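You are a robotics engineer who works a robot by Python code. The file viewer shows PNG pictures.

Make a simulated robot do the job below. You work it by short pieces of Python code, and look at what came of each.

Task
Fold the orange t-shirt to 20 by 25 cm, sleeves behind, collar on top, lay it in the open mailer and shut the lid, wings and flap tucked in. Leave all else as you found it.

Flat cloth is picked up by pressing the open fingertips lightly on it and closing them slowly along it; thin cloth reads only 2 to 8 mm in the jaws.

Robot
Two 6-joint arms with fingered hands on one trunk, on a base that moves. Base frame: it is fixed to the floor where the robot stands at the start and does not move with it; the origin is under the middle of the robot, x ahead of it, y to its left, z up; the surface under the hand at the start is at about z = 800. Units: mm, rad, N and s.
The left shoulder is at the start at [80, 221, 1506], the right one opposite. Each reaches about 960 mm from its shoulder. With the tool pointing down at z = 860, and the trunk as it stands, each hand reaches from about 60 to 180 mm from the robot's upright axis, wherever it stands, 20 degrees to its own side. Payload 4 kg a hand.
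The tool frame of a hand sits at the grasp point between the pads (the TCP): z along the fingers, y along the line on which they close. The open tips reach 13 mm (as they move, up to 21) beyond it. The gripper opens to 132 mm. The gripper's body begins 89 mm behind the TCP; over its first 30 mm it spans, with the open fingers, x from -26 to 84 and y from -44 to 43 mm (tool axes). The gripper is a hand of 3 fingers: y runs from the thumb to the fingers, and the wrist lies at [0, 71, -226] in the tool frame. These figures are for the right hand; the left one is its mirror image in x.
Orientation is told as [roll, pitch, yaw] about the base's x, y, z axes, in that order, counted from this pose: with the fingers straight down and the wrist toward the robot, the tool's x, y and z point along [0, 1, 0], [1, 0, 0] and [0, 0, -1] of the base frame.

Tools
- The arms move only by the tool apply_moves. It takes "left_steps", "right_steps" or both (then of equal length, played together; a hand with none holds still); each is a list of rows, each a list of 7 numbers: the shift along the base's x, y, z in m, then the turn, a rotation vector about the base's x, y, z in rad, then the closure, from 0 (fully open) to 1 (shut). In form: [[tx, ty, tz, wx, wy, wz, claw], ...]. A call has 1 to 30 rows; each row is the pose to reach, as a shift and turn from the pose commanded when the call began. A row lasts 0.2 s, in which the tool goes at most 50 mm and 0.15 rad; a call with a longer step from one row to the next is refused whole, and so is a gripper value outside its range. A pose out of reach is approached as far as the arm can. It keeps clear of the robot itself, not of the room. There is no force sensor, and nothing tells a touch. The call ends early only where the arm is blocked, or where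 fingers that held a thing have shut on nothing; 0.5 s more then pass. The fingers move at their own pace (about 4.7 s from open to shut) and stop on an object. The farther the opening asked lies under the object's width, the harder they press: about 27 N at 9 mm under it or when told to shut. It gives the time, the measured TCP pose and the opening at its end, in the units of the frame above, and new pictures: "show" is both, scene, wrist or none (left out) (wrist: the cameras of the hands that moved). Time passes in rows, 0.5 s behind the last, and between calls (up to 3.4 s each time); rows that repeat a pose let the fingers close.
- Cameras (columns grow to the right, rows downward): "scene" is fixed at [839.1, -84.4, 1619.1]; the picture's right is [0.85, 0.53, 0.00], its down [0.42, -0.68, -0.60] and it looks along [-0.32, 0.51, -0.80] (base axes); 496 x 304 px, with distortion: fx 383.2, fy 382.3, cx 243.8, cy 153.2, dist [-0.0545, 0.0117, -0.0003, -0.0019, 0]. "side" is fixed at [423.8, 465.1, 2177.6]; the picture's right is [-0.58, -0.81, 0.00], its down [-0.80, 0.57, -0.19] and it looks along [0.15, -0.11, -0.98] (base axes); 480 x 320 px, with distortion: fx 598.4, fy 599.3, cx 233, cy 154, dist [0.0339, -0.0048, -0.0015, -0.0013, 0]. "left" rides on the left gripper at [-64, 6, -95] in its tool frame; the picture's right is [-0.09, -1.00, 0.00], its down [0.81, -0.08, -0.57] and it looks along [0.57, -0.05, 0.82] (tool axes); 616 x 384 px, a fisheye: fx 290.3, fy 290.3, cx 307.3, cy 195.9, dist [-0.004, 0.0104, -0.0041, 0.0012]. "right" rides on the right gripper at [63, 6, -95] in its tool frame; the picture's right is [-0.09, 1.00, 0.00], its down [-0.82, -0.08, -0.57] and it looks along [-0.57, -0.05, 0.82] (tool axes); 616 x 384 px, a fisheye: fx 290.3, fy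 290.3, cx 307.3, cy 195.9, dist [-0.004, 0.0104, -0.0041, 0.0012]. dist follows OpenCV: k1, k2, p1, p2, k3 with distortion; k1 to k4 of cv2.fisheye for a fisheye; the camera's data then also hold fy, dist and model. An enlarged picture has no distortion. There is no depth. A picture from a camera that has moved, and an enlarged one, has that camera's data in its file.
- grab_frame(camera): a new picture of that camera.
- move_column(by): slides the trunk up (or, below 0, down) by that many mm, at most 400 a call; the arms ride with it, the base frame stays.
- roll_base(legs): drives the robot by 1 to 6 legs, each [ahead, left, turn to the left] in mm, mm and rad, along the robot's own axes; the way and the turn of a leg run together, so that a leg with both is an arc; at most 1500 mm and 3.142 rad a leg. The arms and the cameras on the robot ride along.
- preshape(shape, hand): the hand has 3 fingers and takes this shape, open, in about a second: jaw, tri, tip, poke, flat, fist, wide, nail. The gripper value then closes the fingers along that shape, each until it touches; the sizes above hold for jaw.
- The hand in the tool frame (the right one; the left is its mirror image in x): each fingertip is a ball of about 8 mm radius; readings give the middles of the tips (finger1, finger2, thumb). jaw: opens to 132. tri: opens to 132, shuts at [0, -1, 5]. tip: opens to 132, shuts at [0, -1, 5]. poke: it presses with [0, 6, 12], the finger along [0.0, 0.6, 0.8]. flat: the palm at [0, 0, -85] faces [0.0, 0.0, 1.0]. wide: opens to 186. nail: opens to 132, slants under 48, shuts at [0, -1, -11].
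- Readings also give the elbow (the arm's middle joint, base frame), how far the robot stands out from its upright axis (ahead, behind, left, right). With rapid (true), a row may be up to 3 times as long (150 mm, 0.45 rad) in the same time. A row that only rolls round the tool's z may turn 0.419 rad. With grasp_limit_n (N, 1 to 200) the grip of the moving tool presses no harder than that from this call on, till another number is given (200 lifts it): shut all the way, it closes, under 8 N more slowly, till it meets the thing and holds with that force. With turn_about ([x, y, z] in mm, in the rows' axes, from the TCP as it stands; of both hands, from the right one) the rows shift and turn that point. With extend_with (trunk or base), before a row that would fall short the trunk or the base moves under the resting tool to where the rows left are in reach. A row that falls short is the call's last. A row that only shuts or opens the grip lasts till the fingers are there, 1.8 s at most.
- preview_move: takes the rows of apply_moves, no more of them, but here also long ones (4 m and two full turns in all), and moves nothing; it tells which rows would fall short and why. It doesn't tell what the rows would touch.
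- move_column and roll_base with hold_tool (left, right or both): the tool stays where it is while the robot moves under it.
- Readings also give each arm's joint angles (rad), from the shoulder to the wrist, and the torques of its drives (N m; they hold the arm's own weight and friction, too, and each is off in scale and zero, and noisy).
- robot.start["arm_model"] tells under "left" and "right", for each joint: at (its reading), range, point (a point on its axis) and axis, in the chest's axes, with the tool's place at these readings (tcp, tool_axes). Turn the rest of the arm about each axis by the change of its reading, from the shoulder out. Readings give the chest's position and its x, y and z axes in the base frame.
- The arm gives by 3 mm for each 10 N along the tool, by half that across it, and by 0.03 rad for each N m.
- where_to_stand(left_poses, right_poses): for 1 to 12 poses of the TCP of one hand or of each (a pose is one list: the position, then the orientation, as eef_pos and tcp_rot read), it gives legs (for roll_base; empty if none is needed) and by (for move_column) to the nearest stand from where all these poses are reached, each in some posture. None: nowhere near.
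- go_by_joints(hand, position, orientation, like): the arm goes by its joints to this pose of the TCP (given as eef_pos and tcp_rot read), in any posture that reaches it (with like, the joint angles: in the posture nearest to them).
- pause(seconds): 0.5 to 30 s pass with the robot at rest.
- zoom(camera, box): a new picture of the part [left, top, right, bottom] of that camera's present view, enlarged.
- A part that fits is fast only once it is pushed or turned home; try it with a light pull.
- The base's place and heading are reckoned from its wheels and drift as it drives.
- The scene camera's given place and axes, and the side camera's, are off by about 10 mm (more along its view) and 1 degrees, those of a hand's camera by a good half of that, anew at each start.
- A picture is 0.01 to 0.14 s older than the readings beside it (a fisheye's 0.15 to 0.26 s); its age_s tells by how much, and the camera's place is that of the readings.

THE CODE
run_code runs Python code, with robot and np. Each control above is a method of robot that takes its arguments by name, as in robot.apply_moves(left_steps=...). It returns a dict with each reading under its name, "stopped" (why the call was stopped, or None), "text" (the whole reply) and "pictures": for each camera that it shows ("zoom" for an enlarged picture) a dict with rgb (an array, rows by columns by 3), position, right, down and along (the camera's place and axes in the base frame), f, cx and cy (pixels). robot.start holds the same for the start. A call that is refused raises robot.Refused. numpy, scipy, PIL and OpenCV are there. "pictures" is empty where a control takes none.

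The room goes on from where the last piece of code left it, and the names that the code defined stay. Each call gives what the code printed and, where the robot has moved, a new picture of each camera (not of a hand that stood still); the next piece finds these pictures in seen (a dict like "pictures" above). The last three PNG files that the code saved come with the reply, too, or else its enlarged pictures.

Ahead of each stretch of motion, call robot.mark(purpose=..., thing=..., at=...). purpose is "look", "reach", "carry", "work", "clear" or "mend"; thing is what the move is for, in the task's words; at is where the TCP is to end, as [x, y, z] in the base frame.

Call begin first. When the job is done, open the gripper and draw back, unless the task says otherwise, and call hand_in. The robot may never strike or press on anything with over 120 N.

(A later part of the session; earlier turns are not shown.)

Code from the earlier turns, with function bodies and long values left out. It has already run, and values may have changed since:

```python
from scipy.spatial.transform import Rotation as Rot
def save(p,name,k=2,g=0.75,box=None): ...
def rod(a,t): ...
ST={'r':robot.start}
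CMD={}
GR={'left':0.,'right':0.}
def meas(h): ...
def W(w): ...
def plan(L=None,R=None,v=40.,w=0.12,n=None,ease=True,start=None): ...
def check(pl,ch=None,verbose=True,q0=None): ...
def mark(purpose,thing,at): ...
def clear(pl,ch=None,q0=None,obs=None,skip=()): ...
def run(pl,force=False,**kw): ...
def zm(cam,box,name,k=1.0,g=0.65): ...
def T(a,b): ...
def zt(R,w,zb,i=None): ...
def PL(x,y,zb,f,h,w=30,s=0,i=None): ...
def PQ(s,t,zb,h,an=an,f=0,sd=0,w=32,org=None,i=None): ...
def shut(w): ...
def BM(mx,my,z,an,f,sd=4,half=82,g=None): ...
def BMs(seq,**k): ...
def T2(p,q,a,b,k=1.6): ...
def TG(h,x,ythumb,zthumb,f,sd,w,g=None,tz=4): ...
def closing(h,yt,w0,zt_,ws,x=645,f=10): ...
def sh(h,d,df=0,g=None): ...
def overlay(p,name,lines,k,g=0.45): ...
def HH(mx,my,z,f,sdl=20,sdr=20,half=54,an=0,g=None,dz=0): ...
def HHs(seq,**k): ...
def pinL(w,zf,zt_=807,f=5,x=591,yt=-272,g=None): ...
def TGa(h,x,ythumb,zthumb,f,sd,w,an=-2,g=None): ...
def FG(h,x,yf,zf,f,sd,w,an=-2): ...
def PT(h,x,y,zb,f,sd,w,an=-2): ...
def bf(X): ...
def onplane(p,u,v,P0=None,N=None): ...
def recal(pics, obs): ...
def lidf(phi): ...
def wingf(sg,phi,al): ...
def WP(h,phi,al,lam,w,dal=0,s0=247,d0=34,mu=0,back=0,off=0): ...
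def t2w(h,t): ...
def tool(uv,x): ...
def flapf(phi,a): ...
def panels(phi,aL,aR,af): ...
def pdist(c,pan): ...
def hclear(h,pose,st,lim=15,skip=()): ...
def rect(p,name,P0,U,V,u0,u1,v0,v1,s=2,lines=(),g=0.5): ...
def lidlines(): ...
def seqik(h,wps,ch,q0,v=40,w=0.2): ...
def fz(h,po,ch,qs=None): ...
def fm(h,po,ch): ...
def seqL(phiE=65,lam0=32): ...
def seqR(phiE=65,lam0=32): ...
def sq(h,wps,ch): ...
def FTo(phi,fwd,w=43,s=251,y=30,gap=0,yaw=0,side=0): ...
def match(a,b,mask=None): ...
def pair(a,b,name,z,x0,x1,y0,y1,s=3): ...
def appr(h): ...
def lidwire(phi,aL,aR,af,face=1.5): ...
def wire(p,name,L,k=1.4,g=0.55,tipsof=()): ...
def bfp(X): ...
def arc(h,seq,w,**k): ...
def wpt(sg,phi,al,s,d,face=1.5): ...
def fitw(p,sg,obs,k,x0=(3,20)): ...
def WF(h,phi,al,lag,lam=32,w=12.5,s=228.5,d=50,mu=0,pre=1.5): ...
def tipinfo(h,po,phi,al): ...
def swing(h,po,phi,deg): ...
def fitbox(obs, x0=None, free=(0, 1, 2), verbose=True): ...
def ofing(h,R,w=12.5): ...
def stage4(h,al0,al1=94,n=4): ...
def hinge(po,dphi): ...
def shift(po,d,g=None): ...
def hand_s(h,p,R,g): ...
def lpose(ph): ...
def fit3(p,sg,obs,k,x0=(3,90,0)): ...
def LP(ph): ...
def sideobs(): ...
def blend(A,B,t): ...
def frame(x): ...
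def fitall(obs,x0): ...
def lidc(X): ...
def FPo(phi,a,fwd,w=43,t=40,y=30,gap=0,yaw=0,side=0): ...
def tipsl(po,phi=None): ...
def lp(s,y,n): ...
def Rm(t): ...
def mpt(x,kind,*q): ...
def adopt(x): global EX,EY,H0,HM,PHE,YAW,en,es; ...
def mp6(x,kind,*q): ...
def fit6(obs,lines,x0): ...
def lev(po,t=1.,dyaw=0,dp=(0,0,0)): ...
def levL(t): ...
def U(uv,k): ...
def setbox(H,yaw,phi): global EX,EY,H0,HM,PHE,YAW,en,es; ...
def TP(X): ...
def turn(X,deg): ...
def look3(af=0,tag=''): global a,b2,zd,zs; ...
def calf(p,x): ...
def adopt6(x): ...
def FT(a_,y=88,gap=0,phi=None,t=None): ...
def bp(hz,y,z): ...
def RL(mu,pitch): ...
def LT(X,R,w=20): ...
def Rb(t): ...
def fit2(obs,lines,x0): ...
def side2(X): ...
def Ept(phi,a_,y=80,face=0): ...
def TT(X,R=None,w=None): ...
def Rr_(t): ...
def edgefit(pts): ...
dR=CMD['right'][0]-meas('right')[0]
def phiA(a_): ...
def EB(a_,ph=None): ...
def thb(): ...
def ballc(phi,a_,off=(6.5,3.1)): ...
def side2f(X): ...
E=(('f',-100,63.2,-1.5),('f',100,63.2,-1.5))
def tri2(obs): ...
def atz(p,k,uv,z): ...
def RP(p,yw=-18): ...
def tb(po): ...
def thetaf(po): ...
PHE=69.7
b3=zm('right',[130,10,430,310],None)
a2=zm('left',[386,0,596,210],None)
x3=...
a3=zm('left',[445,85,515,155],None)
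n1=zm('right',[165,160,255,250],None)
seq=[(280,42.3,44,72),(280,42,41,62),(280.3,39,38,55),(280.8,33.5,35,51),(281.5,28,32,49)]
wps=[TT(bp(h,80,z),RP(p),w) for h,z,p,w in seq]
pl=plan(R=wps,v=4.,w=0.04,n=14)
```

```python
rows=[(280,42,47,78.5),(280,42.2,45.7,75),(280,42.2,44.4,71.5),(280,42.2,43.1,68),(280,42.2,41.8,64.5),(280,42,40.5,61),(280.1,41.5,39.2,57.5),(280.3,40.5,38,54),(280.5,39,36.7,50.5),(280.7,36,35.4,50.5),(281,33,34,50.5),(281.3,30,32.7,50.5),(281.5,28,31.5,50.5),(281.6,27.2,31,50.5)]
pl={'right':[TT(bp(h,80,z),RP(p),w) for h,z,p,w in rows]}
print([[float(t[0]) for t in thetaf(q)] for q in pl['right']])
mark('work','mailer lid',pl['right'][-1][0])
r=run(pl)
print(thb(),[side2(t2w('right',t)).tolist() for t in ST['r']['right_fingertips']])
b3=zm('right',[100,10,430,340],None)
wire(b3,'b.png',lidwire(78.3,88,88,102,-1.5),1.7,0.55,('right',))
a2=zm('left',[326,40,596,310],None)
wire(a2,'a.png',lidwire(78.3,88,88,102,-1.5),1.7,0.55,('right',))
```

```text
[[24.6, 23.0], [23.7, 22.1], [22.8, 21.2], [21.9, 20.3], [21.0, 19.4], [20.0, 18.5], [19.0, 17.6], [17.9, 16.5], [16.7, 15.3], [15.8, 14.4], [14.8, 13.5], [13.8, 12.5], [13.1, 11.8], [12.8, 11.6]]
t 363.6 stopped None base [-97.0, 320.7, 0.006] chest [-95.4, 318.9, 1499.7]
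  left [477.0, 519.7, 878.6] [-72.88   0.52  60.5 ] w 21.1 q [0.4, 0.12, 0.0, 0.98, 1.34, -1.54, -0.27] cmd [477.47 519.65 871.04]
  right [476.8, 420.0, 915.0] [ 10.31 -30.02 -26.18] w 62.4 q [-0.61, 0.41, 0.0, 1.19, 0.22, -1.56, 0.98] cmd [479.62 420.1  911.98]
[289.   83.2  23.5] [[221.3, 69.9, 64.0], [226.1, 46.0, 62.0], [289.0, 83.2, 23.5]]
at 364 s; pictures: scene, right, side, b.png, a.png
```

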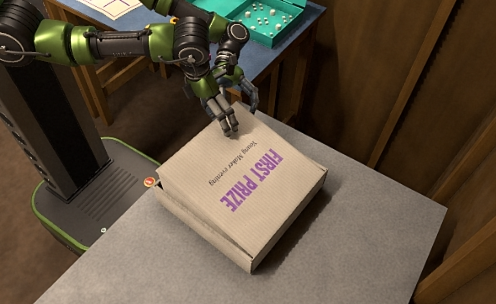

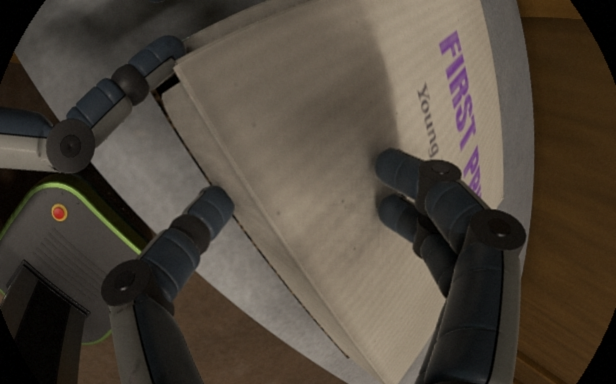

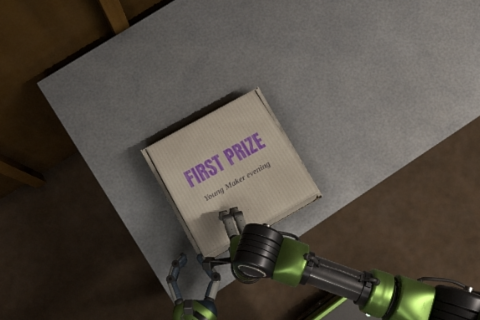

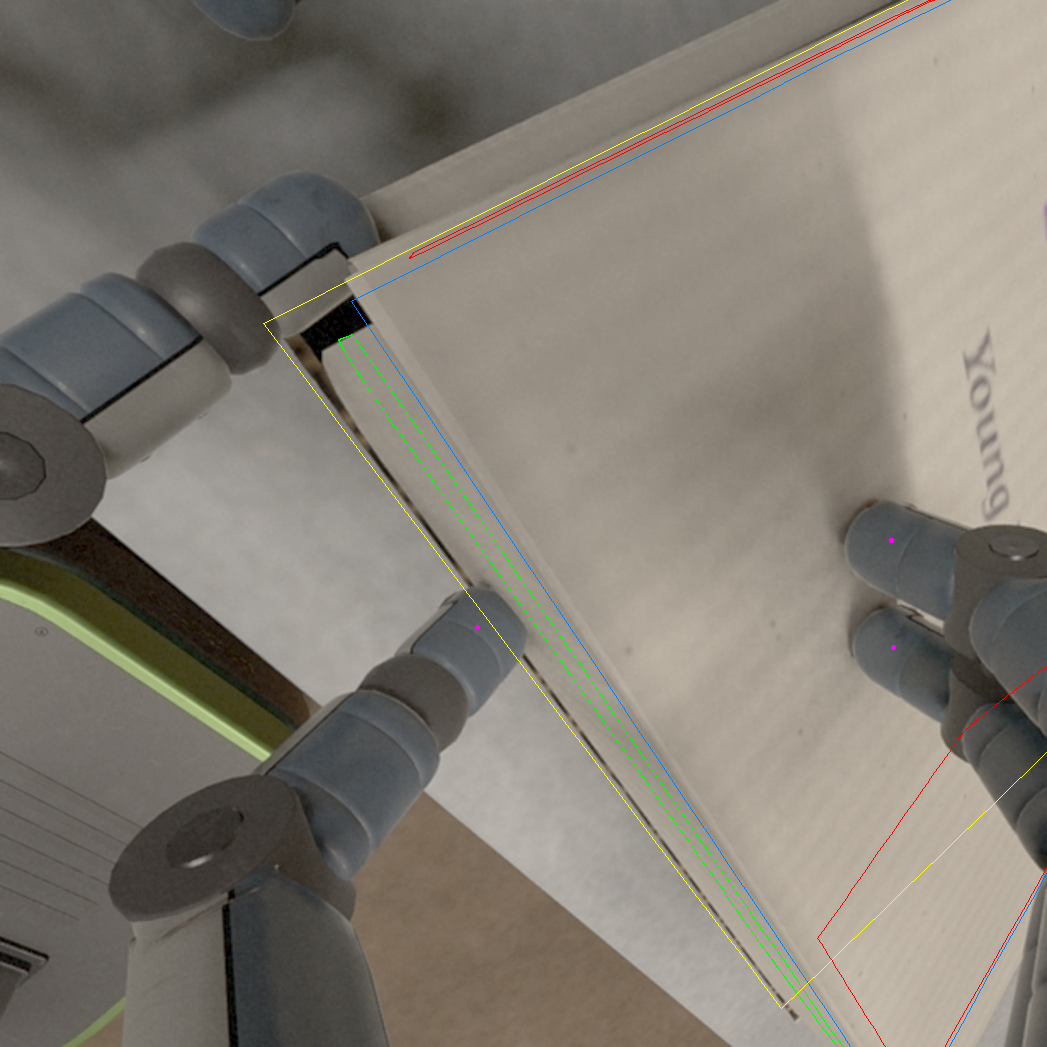

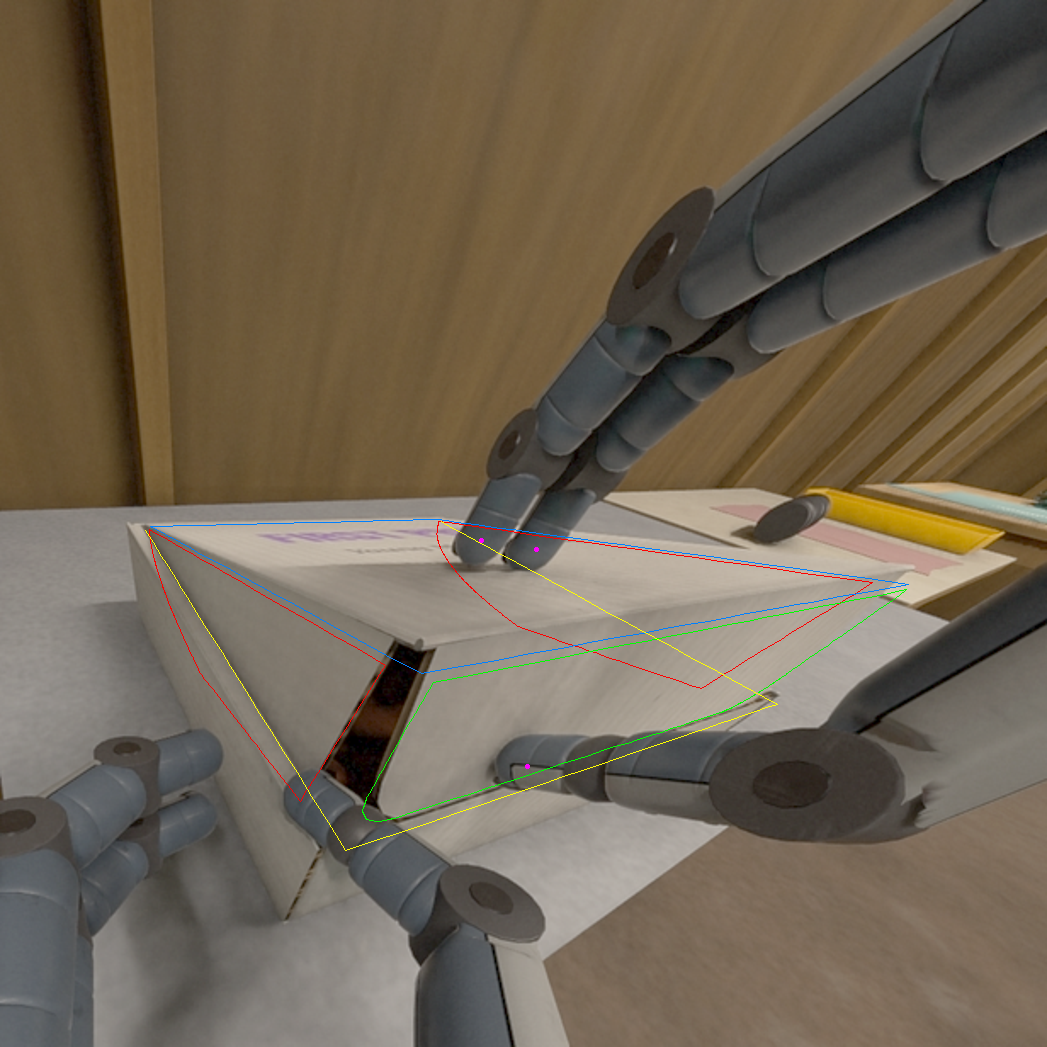

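```python
print(ST['r']['right_fingertips'])
print(ST['r']['text'][:1500])
m=meas('right');print(np.degrees(Rot.from_matrix(m[1]@CMD['right'][1].T).as_rotvec()).round(2))
a3=zm('left',[420,170,520,270],None)
wire(a3,'a.png',[],1.7,0.55,('right',))
n1=zm('right',[135,55,255,175],None);wire(n1,'b.png',[],1.7,0.55,('right',))
n2=zm('right',[250,260,370,380],None);wire(n2,'c.png',[],1.7,0.55,('right',))
```

```text
[[11.9, 36.7, 5.5], [-12.5, 39.1, 4.8], [0.4, -42.5, 4.4]]
clock: 363.6
left_eef_pos: [477.0, 519.7, 878.6]
left_tcp_rot: [-1.272, 0.009, 1.056]
left_grip_width: 21.1
left_shape: jaw
left_fingertips: [[-11.3, 16.2, 5.0], [12.8, 18.4, 5.7], [0.0, -18.7, 4.1]]
left_joint angles: [0.4, 0.124, 0.0, 0.981, 1.339, -1.538, -0.269]
left_joint torques: [0.87, 3.01, 1.65, 0.31, -2.7, 1.09, 1.14]
left_elbow: [60.0, 573.0, 1132.0]
right_eef_pos: [476.8, 420.0, 915.0]
right_tcp_rot: [0.18, -0.524, -0.457]
right_grip_width: 62.4
right_shape: jaw
right_fingertips: [[11.9, 36.7, 5.5], [-12.5, 39.1, 4.8], [0.4, -42.5, 4.4]]
right_joint angles: [-0.614, 0.408, 0.0, 1.19, 0.225, -1.564, 0.979]
right_joint torques: [0.97, 18.46, 0.11, 7.61, -0.28, 0.82, -0.16]
right_elbow: [136.0, 206.0, 1171.0]
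right joints allow a turn about the tool's z of: [1.745, -4.189]
trunk travel left (down, up): [-753.0, 87.0]
robot x, y, heading: [-97.0, 320.7, 0.006]
stands out: [620.0, 290.0, 420.0, 320.0]
chest position: [-95.4, 318.9, 1499.7]
chest axes: [[1.0, 0.0079, 0.0003], [-0.0079, 1.0, -0.0002], [-0.0003, 0.0002, 1.0]]
[-0.47 -0.54 -0.05]
at 364 s; pictures: a.png, b.png, c.png
```

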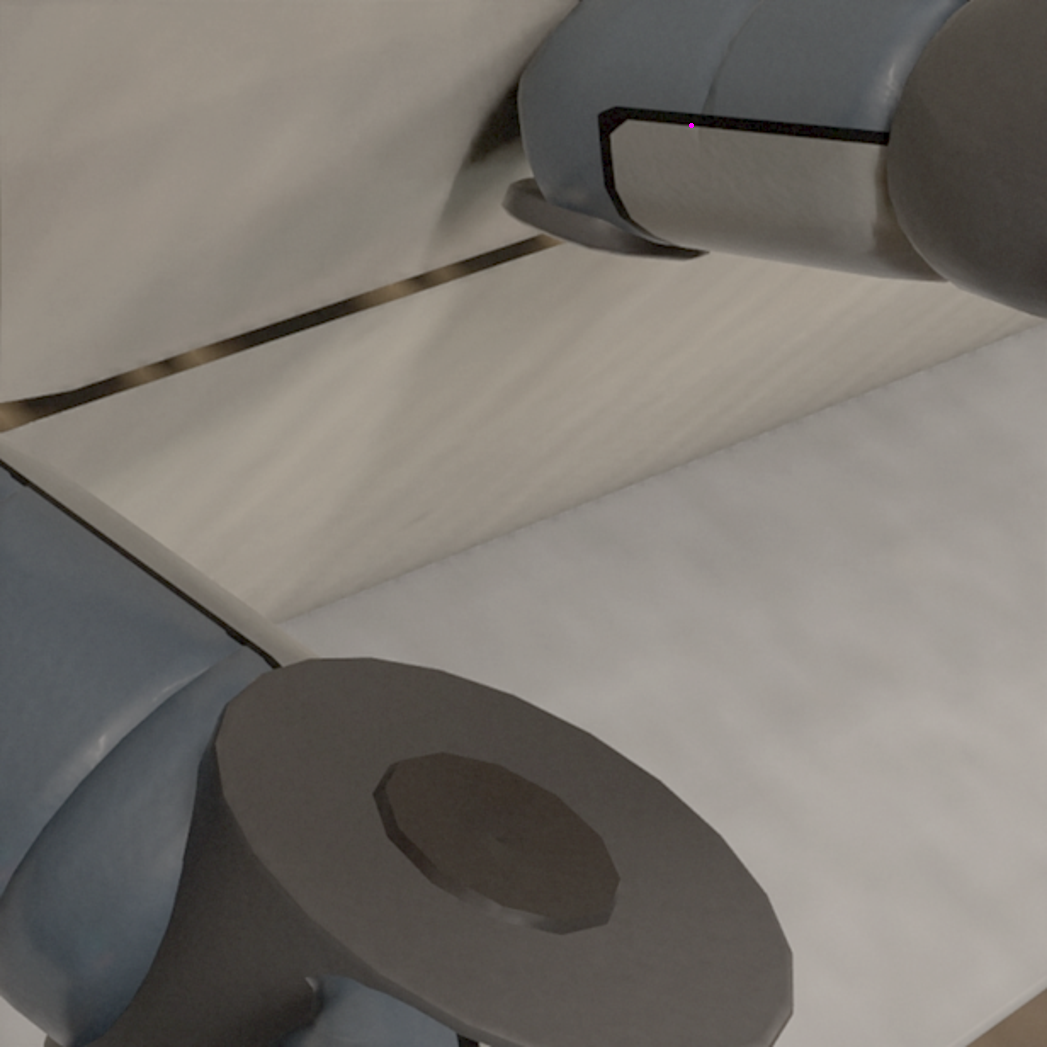

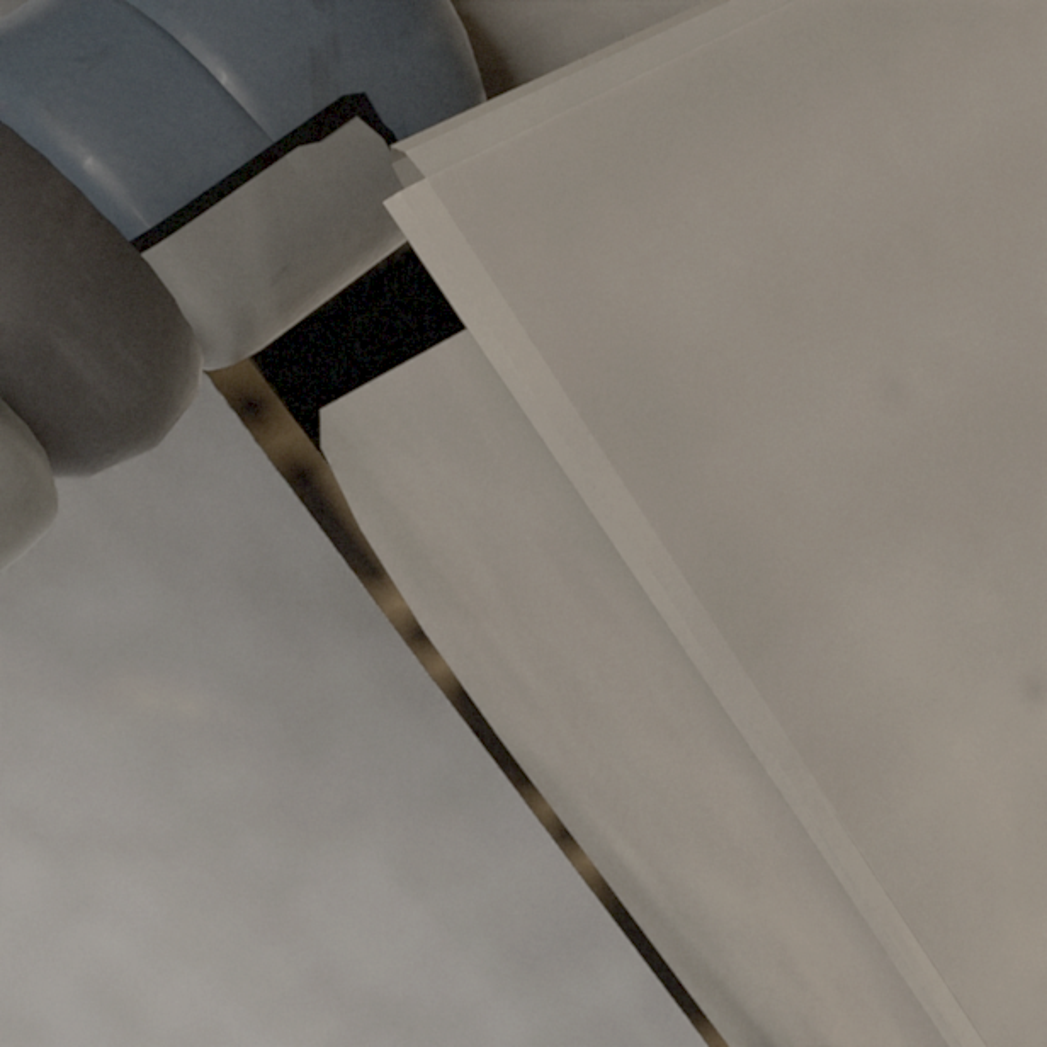

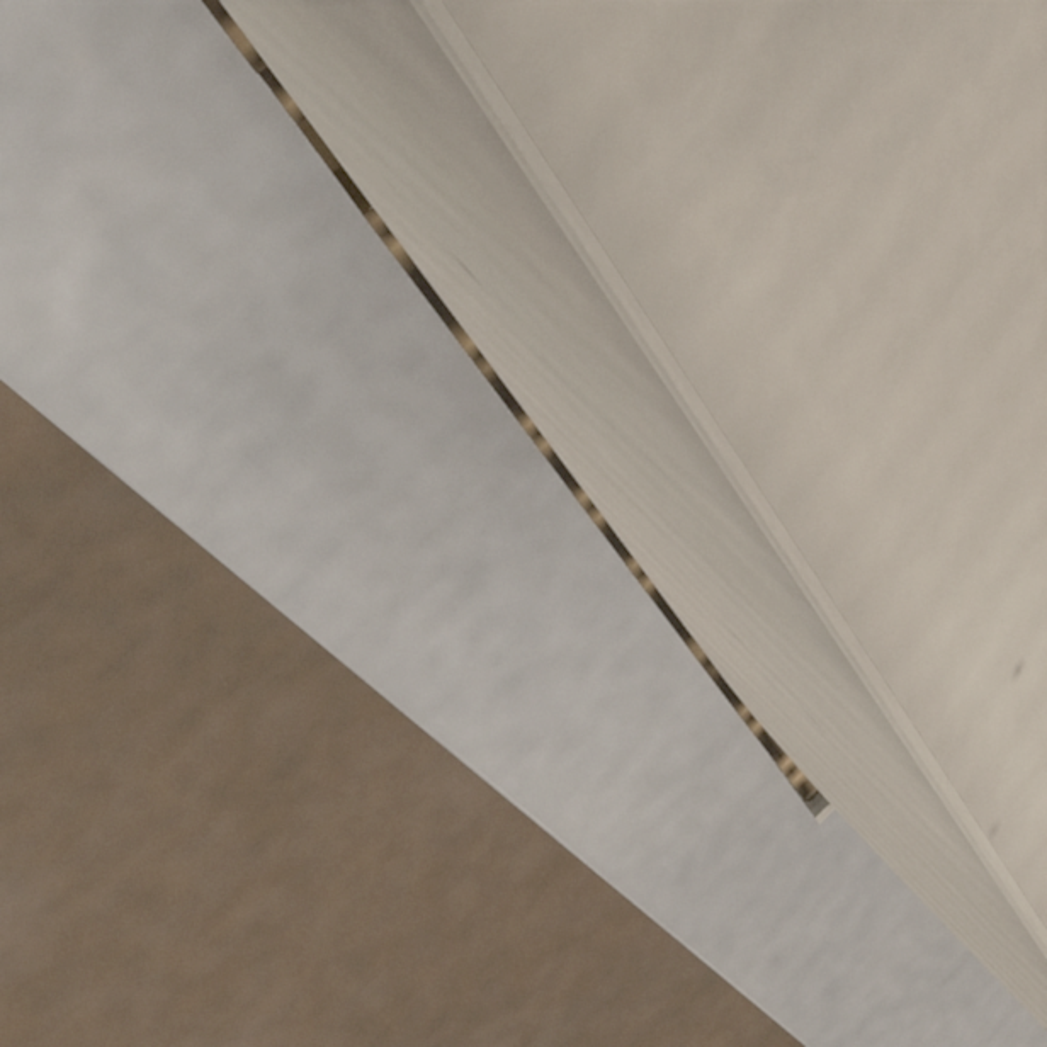

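```python
rows=[(286,25,32.5),(285,25.5,34),(283.3,25.7,34.5),(281.6,25.6,34.5),(280.3,25,34),(280,24,32),(280,22.7,29.5),(280.3,21.6,27),(280.8,20.8,24.8),(281.6,20.4,23.2),(282.2,20.2,22.5)]
pl={'right':[TT(bp(h,81.5,z),RP(p),62) for h,z,p in rows]}
print([[float(t[0]) for t in thetaf(q)] for q in pl['right']])
clear(pl,obs={})
mark('mend','mailer flap',pl['right'][-1][0])
r=run(pl)
print(ST['r']['right_fingertips'],[side2(t2w('right',t)).tolist() for t in ST['r']['right_fingertips']])
b3=zm('right',[100,10,430,340],None)
wire(b3,'b.png',[],1.7,0.55,('right',))
a2=zm('left',[326,40,596,310],None)
wire(a2,'a.png',[],1.7,0.55,('right',))
```

```text
[[14.3, 12.9], [14.8, 13.4], [15.1, 13.7], [15.1, 13.8], [15.0, 13.6], [14.3, 12.9], [13.3, 12.0], [12.3, 11.2], [11.5, 10.4], [10.9, 9.8], [10.6, 9.5]]
clear {} arms (34, 6, 'fing', 'fing')
t 366.2 stopped None base [-96.9, 320.7, 0.006] chest [-95.4, 319.1, 1499.7]
  left [477.0, 520.3, 878.7] [-72.88   0.4   60.5 ] w 19.8 q [0.4, 0.12, 0.0, 0.98, 1.34, -1.54, -0.27] cmd [477.47 519.65 871.04]
  right [484.1, 418.7, 905.9] [  6.99 -22.   -24.58] w 64.4 q [-0.56, 0.52, 0.0, 1.01, 0.32, -1.62, 0.94] cmd [486.7  419.15 903.06]
[[12.1, 34.2, 4.7], [-11.7, 40.1, 5.3], [0.7, -44.3, 3.8]] [[214.4, 70.4, 49.3], [215.7, 45.9, 48.2], [286.7, 83.4, 19.4]]
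at 366 s; pictures: scene, right, side, b.png, a.png
```

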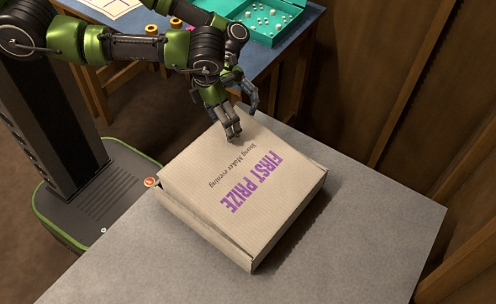

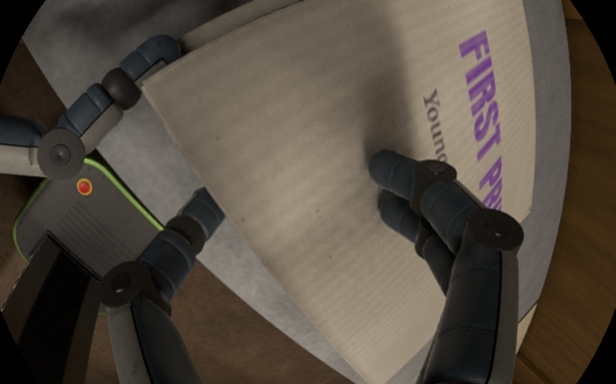

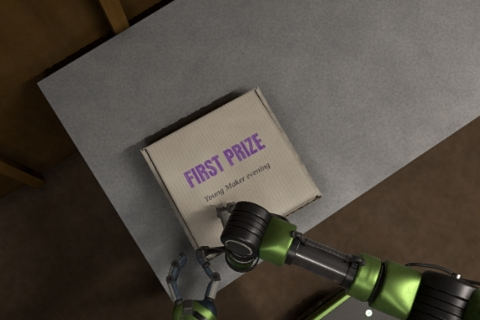

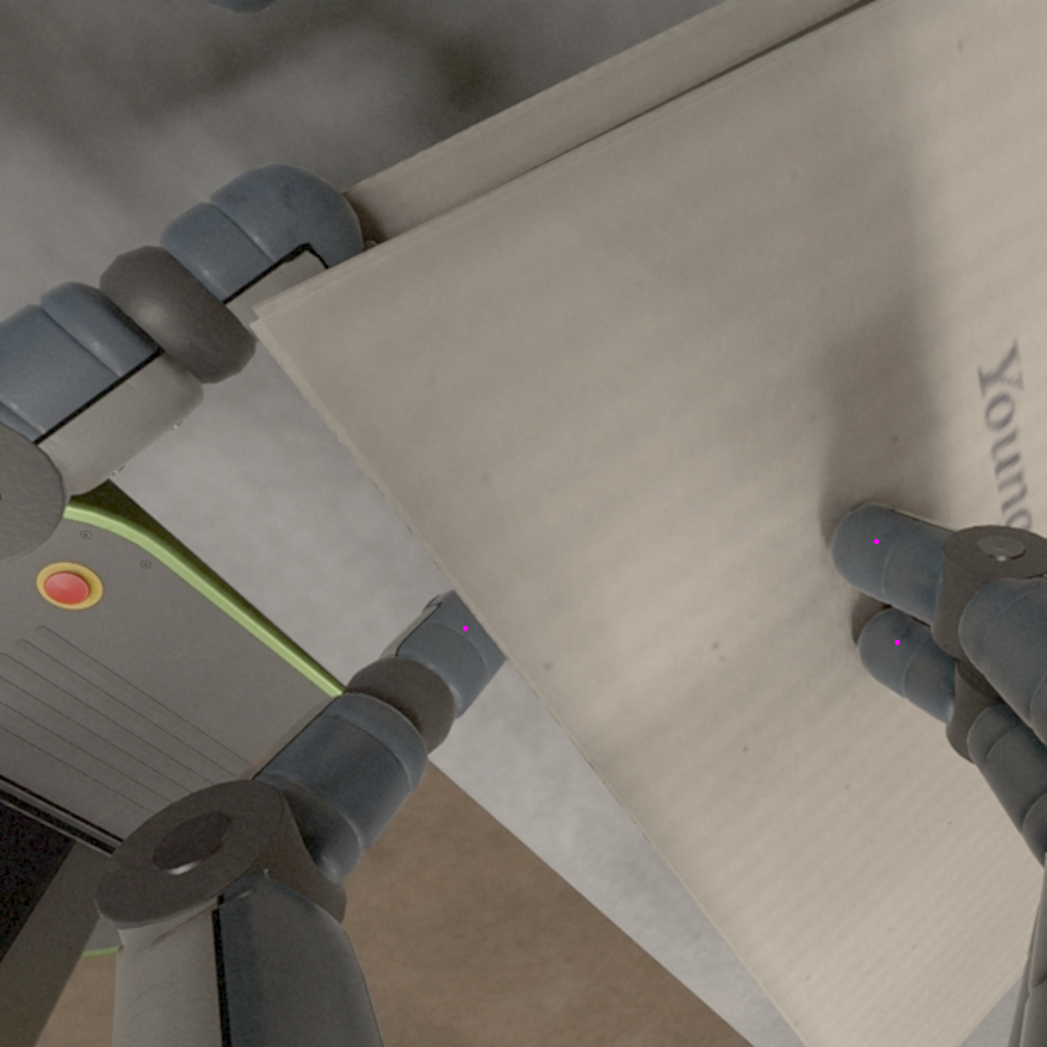

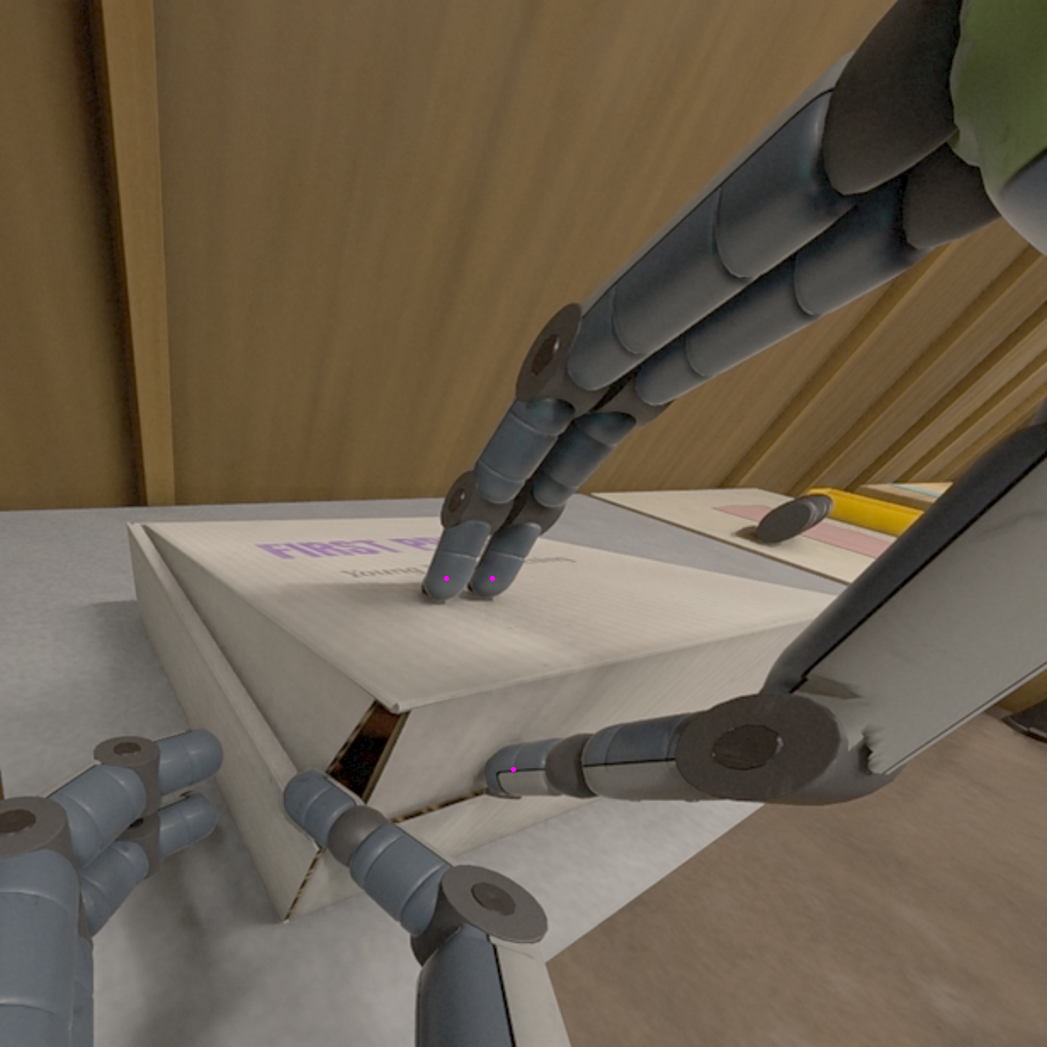

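```python
a3=zm('left',[440,130,600,290],None);save(a3,'a.png',1.5,0.55)
s_=zm('scene',[130,130,280,280],None); save(s_,'c.png',1.5,0.6)
def TF(X,R,w): return (X-R@np.array([0,w/2+8,4.7])+dR,R,W(w))
cur=(*CMD['right'],GR['right'])
F0=side2f(cur[0]-dR+cur[1]@np.array([0,39,4.7]));print(F0)
def Fp(s,th,n=9.8):
    t=np.radians(th);return bp(-1.5+s*np.cos(t)-n*np.sin(t),F0[1],0.5+s*np.sin(t)+n*np.cos(t))
s0=np.sqrt((F0[0]+1.5)**2+(F0[2]-0.5)**2-9.8**2);th0=np.degrees(np.arctan2(F0[2]-0.5,F0[0]+1.5)-np.arctan2(9.8,s0));print(s0,th0)
rows=[(0,9.9,22,66),(0,9.6,21,70),(0.3,9.2,19.5,74),(0.6,8.5,18,78),(1,7.5,16.5,82),(1.4,6.2,15,86),(1.8,4.8,13.5,86),(2.2,3.4,12,86),(2.6,2.2,10.5,86),(2.9,1.2,9.3,86),(3.1,0.4,8.5,86),(3.2,-0.1,8,86),(3.2,-0.3,8,86)]
plr=[TF(Fp(s0-d,th),RP(p),w) for d,th,p,w in rows]
for q in plr: print(tb(q))
L0=CMD['left']
pll=plan(L=[(L0[0]+np.array([0,2,14.]),L0[1],GR['left']),(L0[0]+np.array([-8,22,40.]),L0[1],GR['left']),(L0[0]+np.array([-35,55,70.]),L0[1],GR['left'])],n=11)['left']
pll=[(L0[0],L0[1],GR['left'])]+pll+[pll[-1]]
print([ (q[0]-L0[0]).round().tolist() for q in pll])
pl={'left':pll,'right':plr}
clear(pl);print(check(pl))
```

```text
[212.78  57.18  48.2 ]
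219.30674680047915 9.990132621982701
[[209.5, 68.6, 49.4], [216.4, 45.8, 46.7], [286.0, 82.7, 19.0]]
[[209.7, 68.6, 48.3], [216.6, 45.8, 45.6], [290.3, 84.0, 17.8]]
[[209.7, 68.6, 46.6], [216.7, 45.8, 44.1], [294.7, 85.2, 17.1]]
[[209.9, 68.6, 43.9], [216.9, 45.8, 41.6], [299.2, 86.4, 15.4]]
[[210.2, 68.6, 40.0], [217.3, 45.8, 37.8], [303.9, 87.7, 12.7]]
[[210.5, 68.6, 34.9], [217.7, 45.8, 33.0], [308.6, 88.9, 9.2]]
[[210.9, 68.6, 29.5], [218.1, 45.8, 27.8], [309.6, 88.9, 6.3]]
[[211.1, 68.6, 24.1], [218.3, 45.8, 22.6], [310.3, 88.9, 3.5]]
[[211.1, 68.6, 19.5], [218.4, 45.8, 18.1], [310.8, 88.9, 1.5]]
[[211.0, 68.6, 15.6], [218.3, 45.8, 14.4], [311.2, 88.9, -0.3]]
[[211.0, 68.6, 12.6], [218.3, 45.8, 11.5], [311.3, 88.9, -1.9]]
[[211.0, 68.6, 10.6], [218.3, 45.8, 9.6], [311.4, 88.9, -3.0]]
[[211.0, 68.6, 9.9], [218.4, 45.8, 8.9], [311.5, 88.9, -3.7]]
[[0.0, 0.0, 0.0], [0.0, 1.0, 4.0], [0.0, 2.0, 12.0], [-2.0, 7.0, 21.0], [-5.0, 14.0, 29.0], [-7.0, 20.0, 37.0], [-12.0, 27.0, 44.0], [-18.0, 34.0, 51.0], [-23.0, 41.0, 57.0], [-29.0, 47.0, 63.0], [-33.0, 53.0, 68.0], [-35.0, 55.0, 70.0], [-35.0, 55.0, 70.0]]
clear {('left', 'table'): (50, 0, 'tip'), ('left', 'wallL'): (-7, 0, 'tip'), ('left', 'front'): (0, 0, 'fing'), ('right', 'table'): (53, 12, 'tip'), ('right', 'wallL'): (32, 10, 'fing'), ('right', 'front'): (-8, 7, 'tip')} arms (34, 2, 'fing', 'fing')
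left 13 rows bad [] min margin 0.26 (11, 4) max dq 0.05 q [0.57, 0.02, 1.31, 1.28, -1.75, -0.08]
right 13 rows bad [] min margin 0.18 (12, 2) max dq 0.13 q [-0.52, 0.89, 0.21, 0.47, -1.45, 0.78]
True
at 366 s; pictures: a.png, c.png
```

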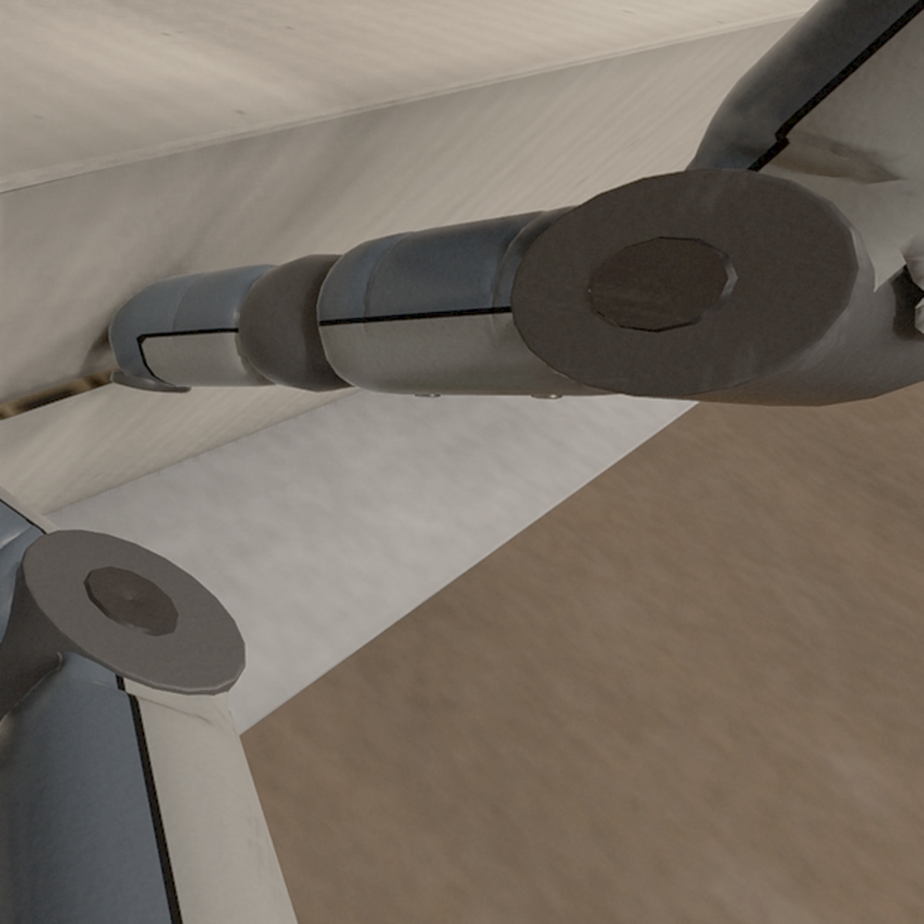

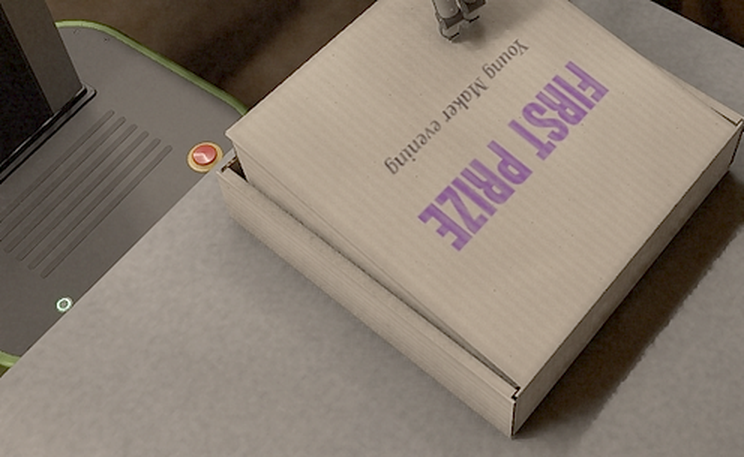

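```python
rows=[(0,9.9,22.3,66),(0,9.6,21.8,70),(0.3,9.2,21,74),(0.5,8.5,20.2,78),(0.8,7.5,19.4,82),(1.1,6.2,18.6,86),(1.4,4.8,17.8,86),(1.7,3.4,17,86),(2,2.2,16.3,86),(2.2,1.2,15.7,86),(2.4,0.4,15.3,86),(2.5,-0.1,15,86),(2.5,-0.3,15,86)]
plr=[TF(Fp(s0-d,th),RP(p),w) for d,th,p,w in rows]
print([tb(q)[2] for q in plr])
pl={'left':pll,'right':plr}
clear(pl,obs={});print(check(pl))
mark('work','mailer lid',plr[-1][0])
r=run(pl)
print(ST['r']['right_fingertips'],[side2(t2w('right',t)).tolist() for t in ST['r']['right_fingertips']])
a2=zm('left',[250,60,560,370],None)
wire(a2,'a.png',[],1.7,0.55,('right',))
s_=zm('scene',[130,90,340,290],None); save(s_,'c.png',1.7,0.6)
```

```text
[[285.9, 82.7, 18.7], [289.9, 84.0, 16.8], [293.9, 85.2, 14.9], [298.2, 86.4, 12.1], [302.6, 87.7, 8.2], [307.2, 88.9, 3.3], [308.0, 88.9, -0.7], [308.8, 88.9, -4.7], [309.2, 88.9, -8.1], [309.6, 88.9, -10.9], [309.7, 88.9, -13.3], [309.9, 88.9, -14.7], [309.9, 88.9, -15.4]]
clear {} arms (33, 2, 'fing', 'fing')
left 13 rows bad [] min margin 0.26 (11, 4) max dq 0.05 q [0.57, 0.02, 1.31, 1.28, -1.75, -0.08]
right 13 rows bad [] min margin 0.41 (2, 4) max dq 0.06 q [-0.55, 0.66, 0.64, 0.41, -1.52, 0.87]
True
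t 369.2 stopped None base [-97.0, 320.6, 0.004] chest [-92.9, 319.8, 1499.7]
  left [440.9, 574.7, 942.1] [-72.19   0.    60.5 ] w 19.1 q [0.58, 0.0, 0.0, 1.34, 1.28, -1.76, -0.08] cmd [442.47 574.65 941.04]
  right [472.3, 424.7, 868.7] [  4.47 -14.73 -24.12] w 85.8 q [-0.55, 0.62, 0.0, 0.73, 0.4, -1.56, 0.9] cmd [472.54 424.23 865.87]
[[11.4, 50.6, 5.0], [-12.1, 49.3, 4.5], [-0.6, -52.1, 4.0]] [[210.8, 69.3, 11.1], [219.2, 47.4, 9.5], [308.8, 89.6, -14.9]]
at 369 s; pictures: scene, right, left, side, a.png, c.png
```

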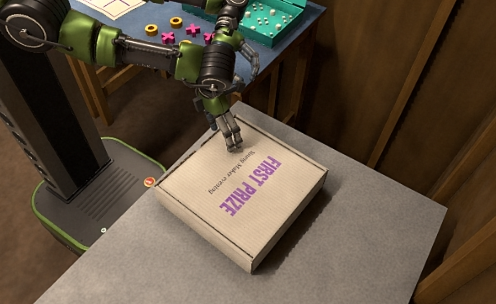

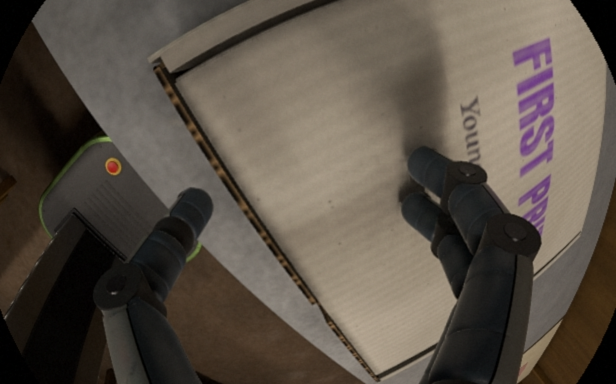

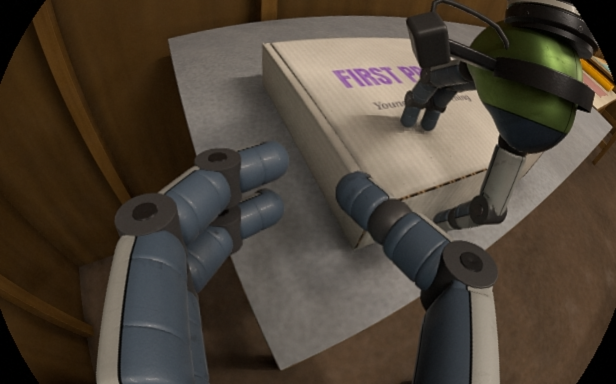

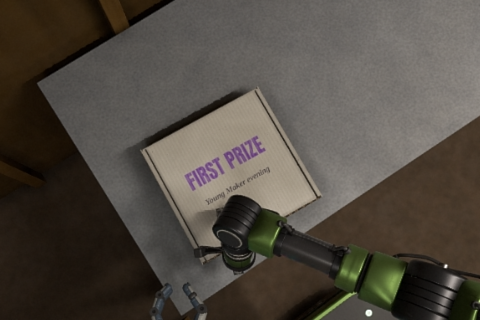

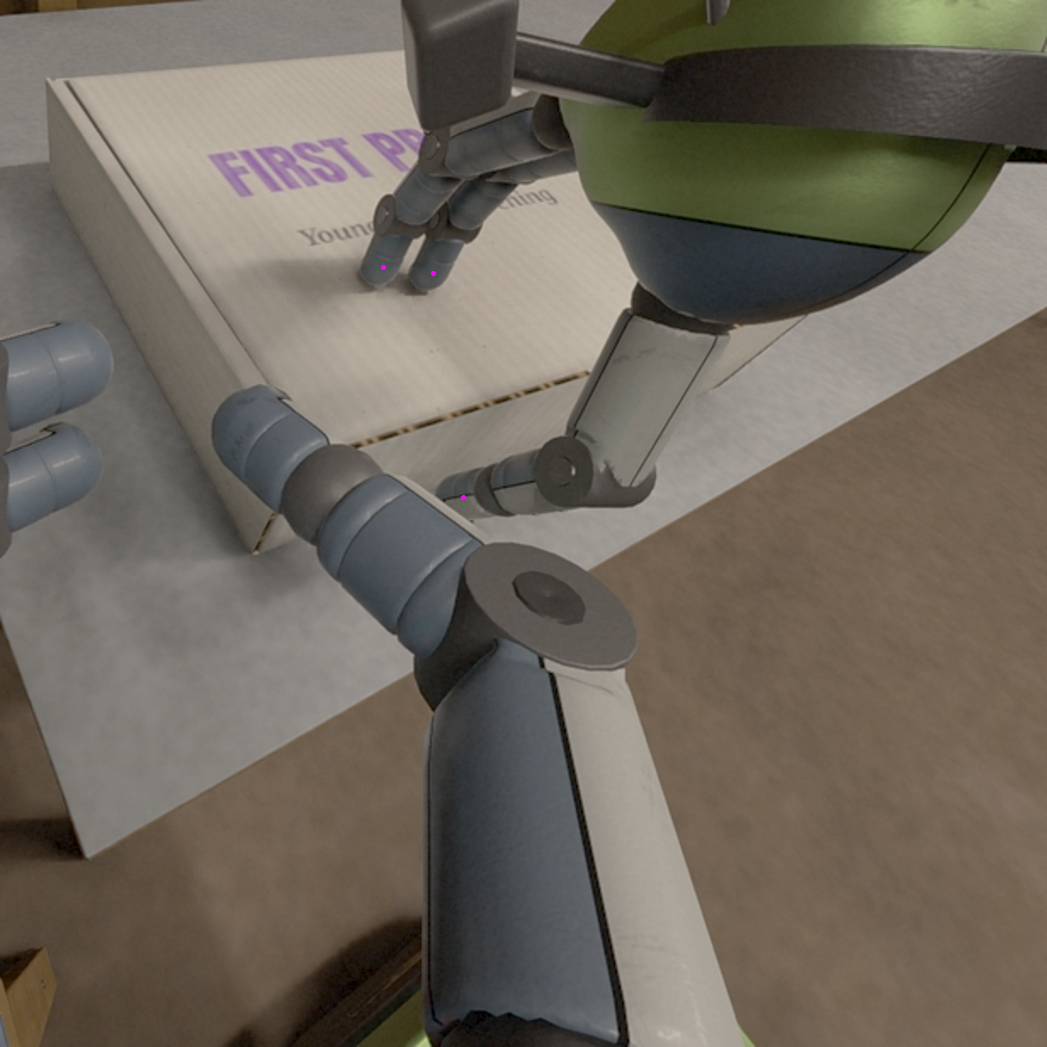

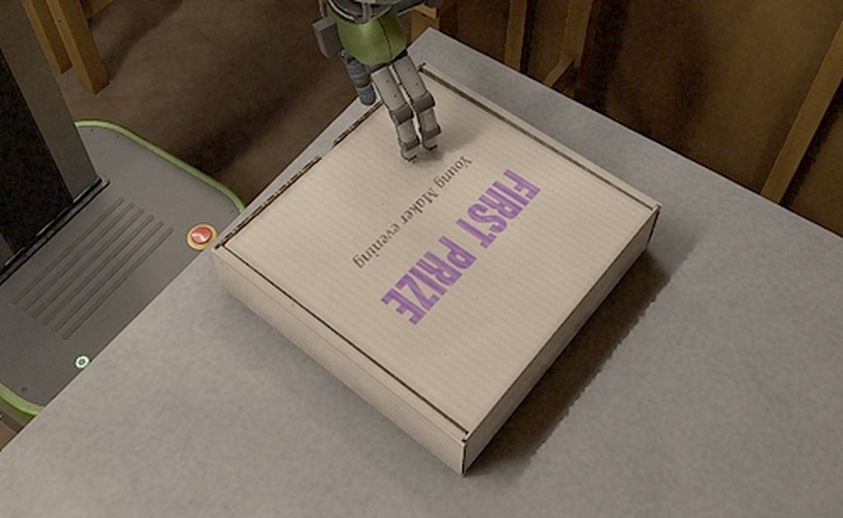

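```python
Rr=CMD['right'];Ll=CMD['left']
Rw=[(Rr[0]+np.array([-2,0,30.]),Rr[1],W(90)),(Rr[0]+np.array([-35,-25,85.]),RP(24),W(110)),(Rr[0]+np.array([-100,-90,150.]),RP(32),W(132))]
Lw=[(Ll[0]+np.array([-12,5,14.]),Ll[1],W(45)),(Ll[0]+np.array([-40,15,45.]),Ll[1],W(85)),(Ll[0]+np.array([-80,25,85.]),Ll[1],W(132))]
pl=plan(L=Lw,R=Rw,n=18)
clear(pl);print(check(pl))
print([round(132*(1-q[2])) for q in pl['left']],[round(132*(1-q[2])) for q in pl['right']])
print([tb(q)[2] for q in pl['right'][:8]])
```

```text
clear {('left', 'wallL'): (84, 0, 'tip'), ('left', 'front'): (84, 0, 'tip'), ('right', 'table'): (46, 0, 'tip'), ('right', 'wallL'): (31, 0, 'fing'), ('right', 'front'): (-8, 0, 'tip')} arms (61, 0, 'tip', 'cam')
left 18 rows bad [(16, np.float64(0.007)), (17, np.float64(0.014))] min margin 0.00 (16, 4) max dq 0.03 q [0.78, -0.16, 1.75, 1.32, -2.01, 0.12]
right 18 rows bad [] min margin 0.04 (17, 4) max dq 0.13 q [-0.6, 0.08, 1.94, 0.25, -1.97, 1.05]
False
[24, 32, 43, 51, 59, 66, 74, 81, 88, 93, 99, 104, 110, 115, 121, 126, 130, 132] [87, 88, 90, 93, 97, 101, 104, 108, 111, 114, 116, 119, 122, 124, 127, 129, 131, 132]
[[310.5, 89.0, -11.0], [311.7, 89.1, -1.3], [313.4, 89.3, 11.5], [319.3, 85.6, 20.8], [326.2, 80.8, 29.2], [333.0, 76.1, 37.6], [339.8, 71.4, 45.8], [346.4, 66.7, 54.0]]
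at 369 s; pictures: none, as the robot has not moved
```

```python
Ry=lambda d: rod([0,1,0],-np.radians(d))
Rw=[(Rr[0]+np.array([-2,0,30.]),Rr[1],W(90)),(Rr[0]+np.array([-35,-25,85.]),RP(30),W(110)),(Rr[0]+np.array([-90,-90,150.]),RP(50),W(132))]
Lw=[(Ll[0]+np.array([-8,5,14.]),Ry(3)@Ll[1],W(45)),(Ll[0]+np.array([-28,15,45.]),Ry(10)@Ll[1],W(85)),(Ll[0]+np.array([-55,25,85.]),Ry(18)@Ll[1],W(132))]
pl=plan(L=Lw,R=Rw,n=19)
clear(pl);ok=check(pl)
print([tb(q)[2] for q in pl['right'][:8]])
if ok:
    mark('clear','mailer',Rw[-1][0])
    r=run(pl)
    s_=zm('scene',[130,90,340,290],None); save(s_,'c.png',1.7,0.6)
    d_=zm('side',[120,70,340,290],None); save(d_,'a.png',1.5,0.6)
    b3=zm('right',[150,20,480,350],None); save(b3,'b.png',1.5,0.55)
```

```text
clear {('left', 'wallL'): (84, 0, 'tip'), ('left', 'front'): (84, 0, 'tip'), ('right', 'table'): (46, 0, 'tip'), ('right', 'wallL'): (31, 0, 'fing'), ('right', 'front'): (-8, 0, 'tip')} arms (61, 0, 'tip', 'cam')
left 19 rows bad [] min margin 0.08 (18, 4) max dq 0.02 q [0.76, -0.12, 1.57, 1.39, -1.92, -0.27]
right 19 rows bad [] min margin 0.27 (10, 4) max dq 0.13 q [-0.7, -0.05, 1.99, -0.0, -1.66, 1.03]
[[310.5, 89.0, -10.8], [311.8, 89.1, -0.8], [313.5, 89.3, 12.6], [318.5, 85.9, 19.5], [323.8, 82.0, 25.6], [329.0, 78.1, 31.7], [334.1, 74.2, 37.6], [339.0, 70.4, 43.5]]
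t 374.2 stopped None base [-97.0, 320.7, 0.006] chest [-93.2, 319.5, 1499.6]
  left [386.3, 599.9, 1027.1] [-87.61  -8.59  61.71] w 132.0 q [0.76, -0.12, 0.0, 1.58, 1.39, -1.93, -0.26] cmd [ 387.47  599.65 1026.04]
  right [380.9, 333.6, 1017.3] [ 20.4  -46.52 -32.31] w 131.7 q [-0.7, -0.07, 0.0, 2.02, 0.0, -1.67, 1.02] cmd [ 382.54  334.23 1015.87]
at 374 s; pictures: scene, right, left, side, c.png, a.png, b.png
```

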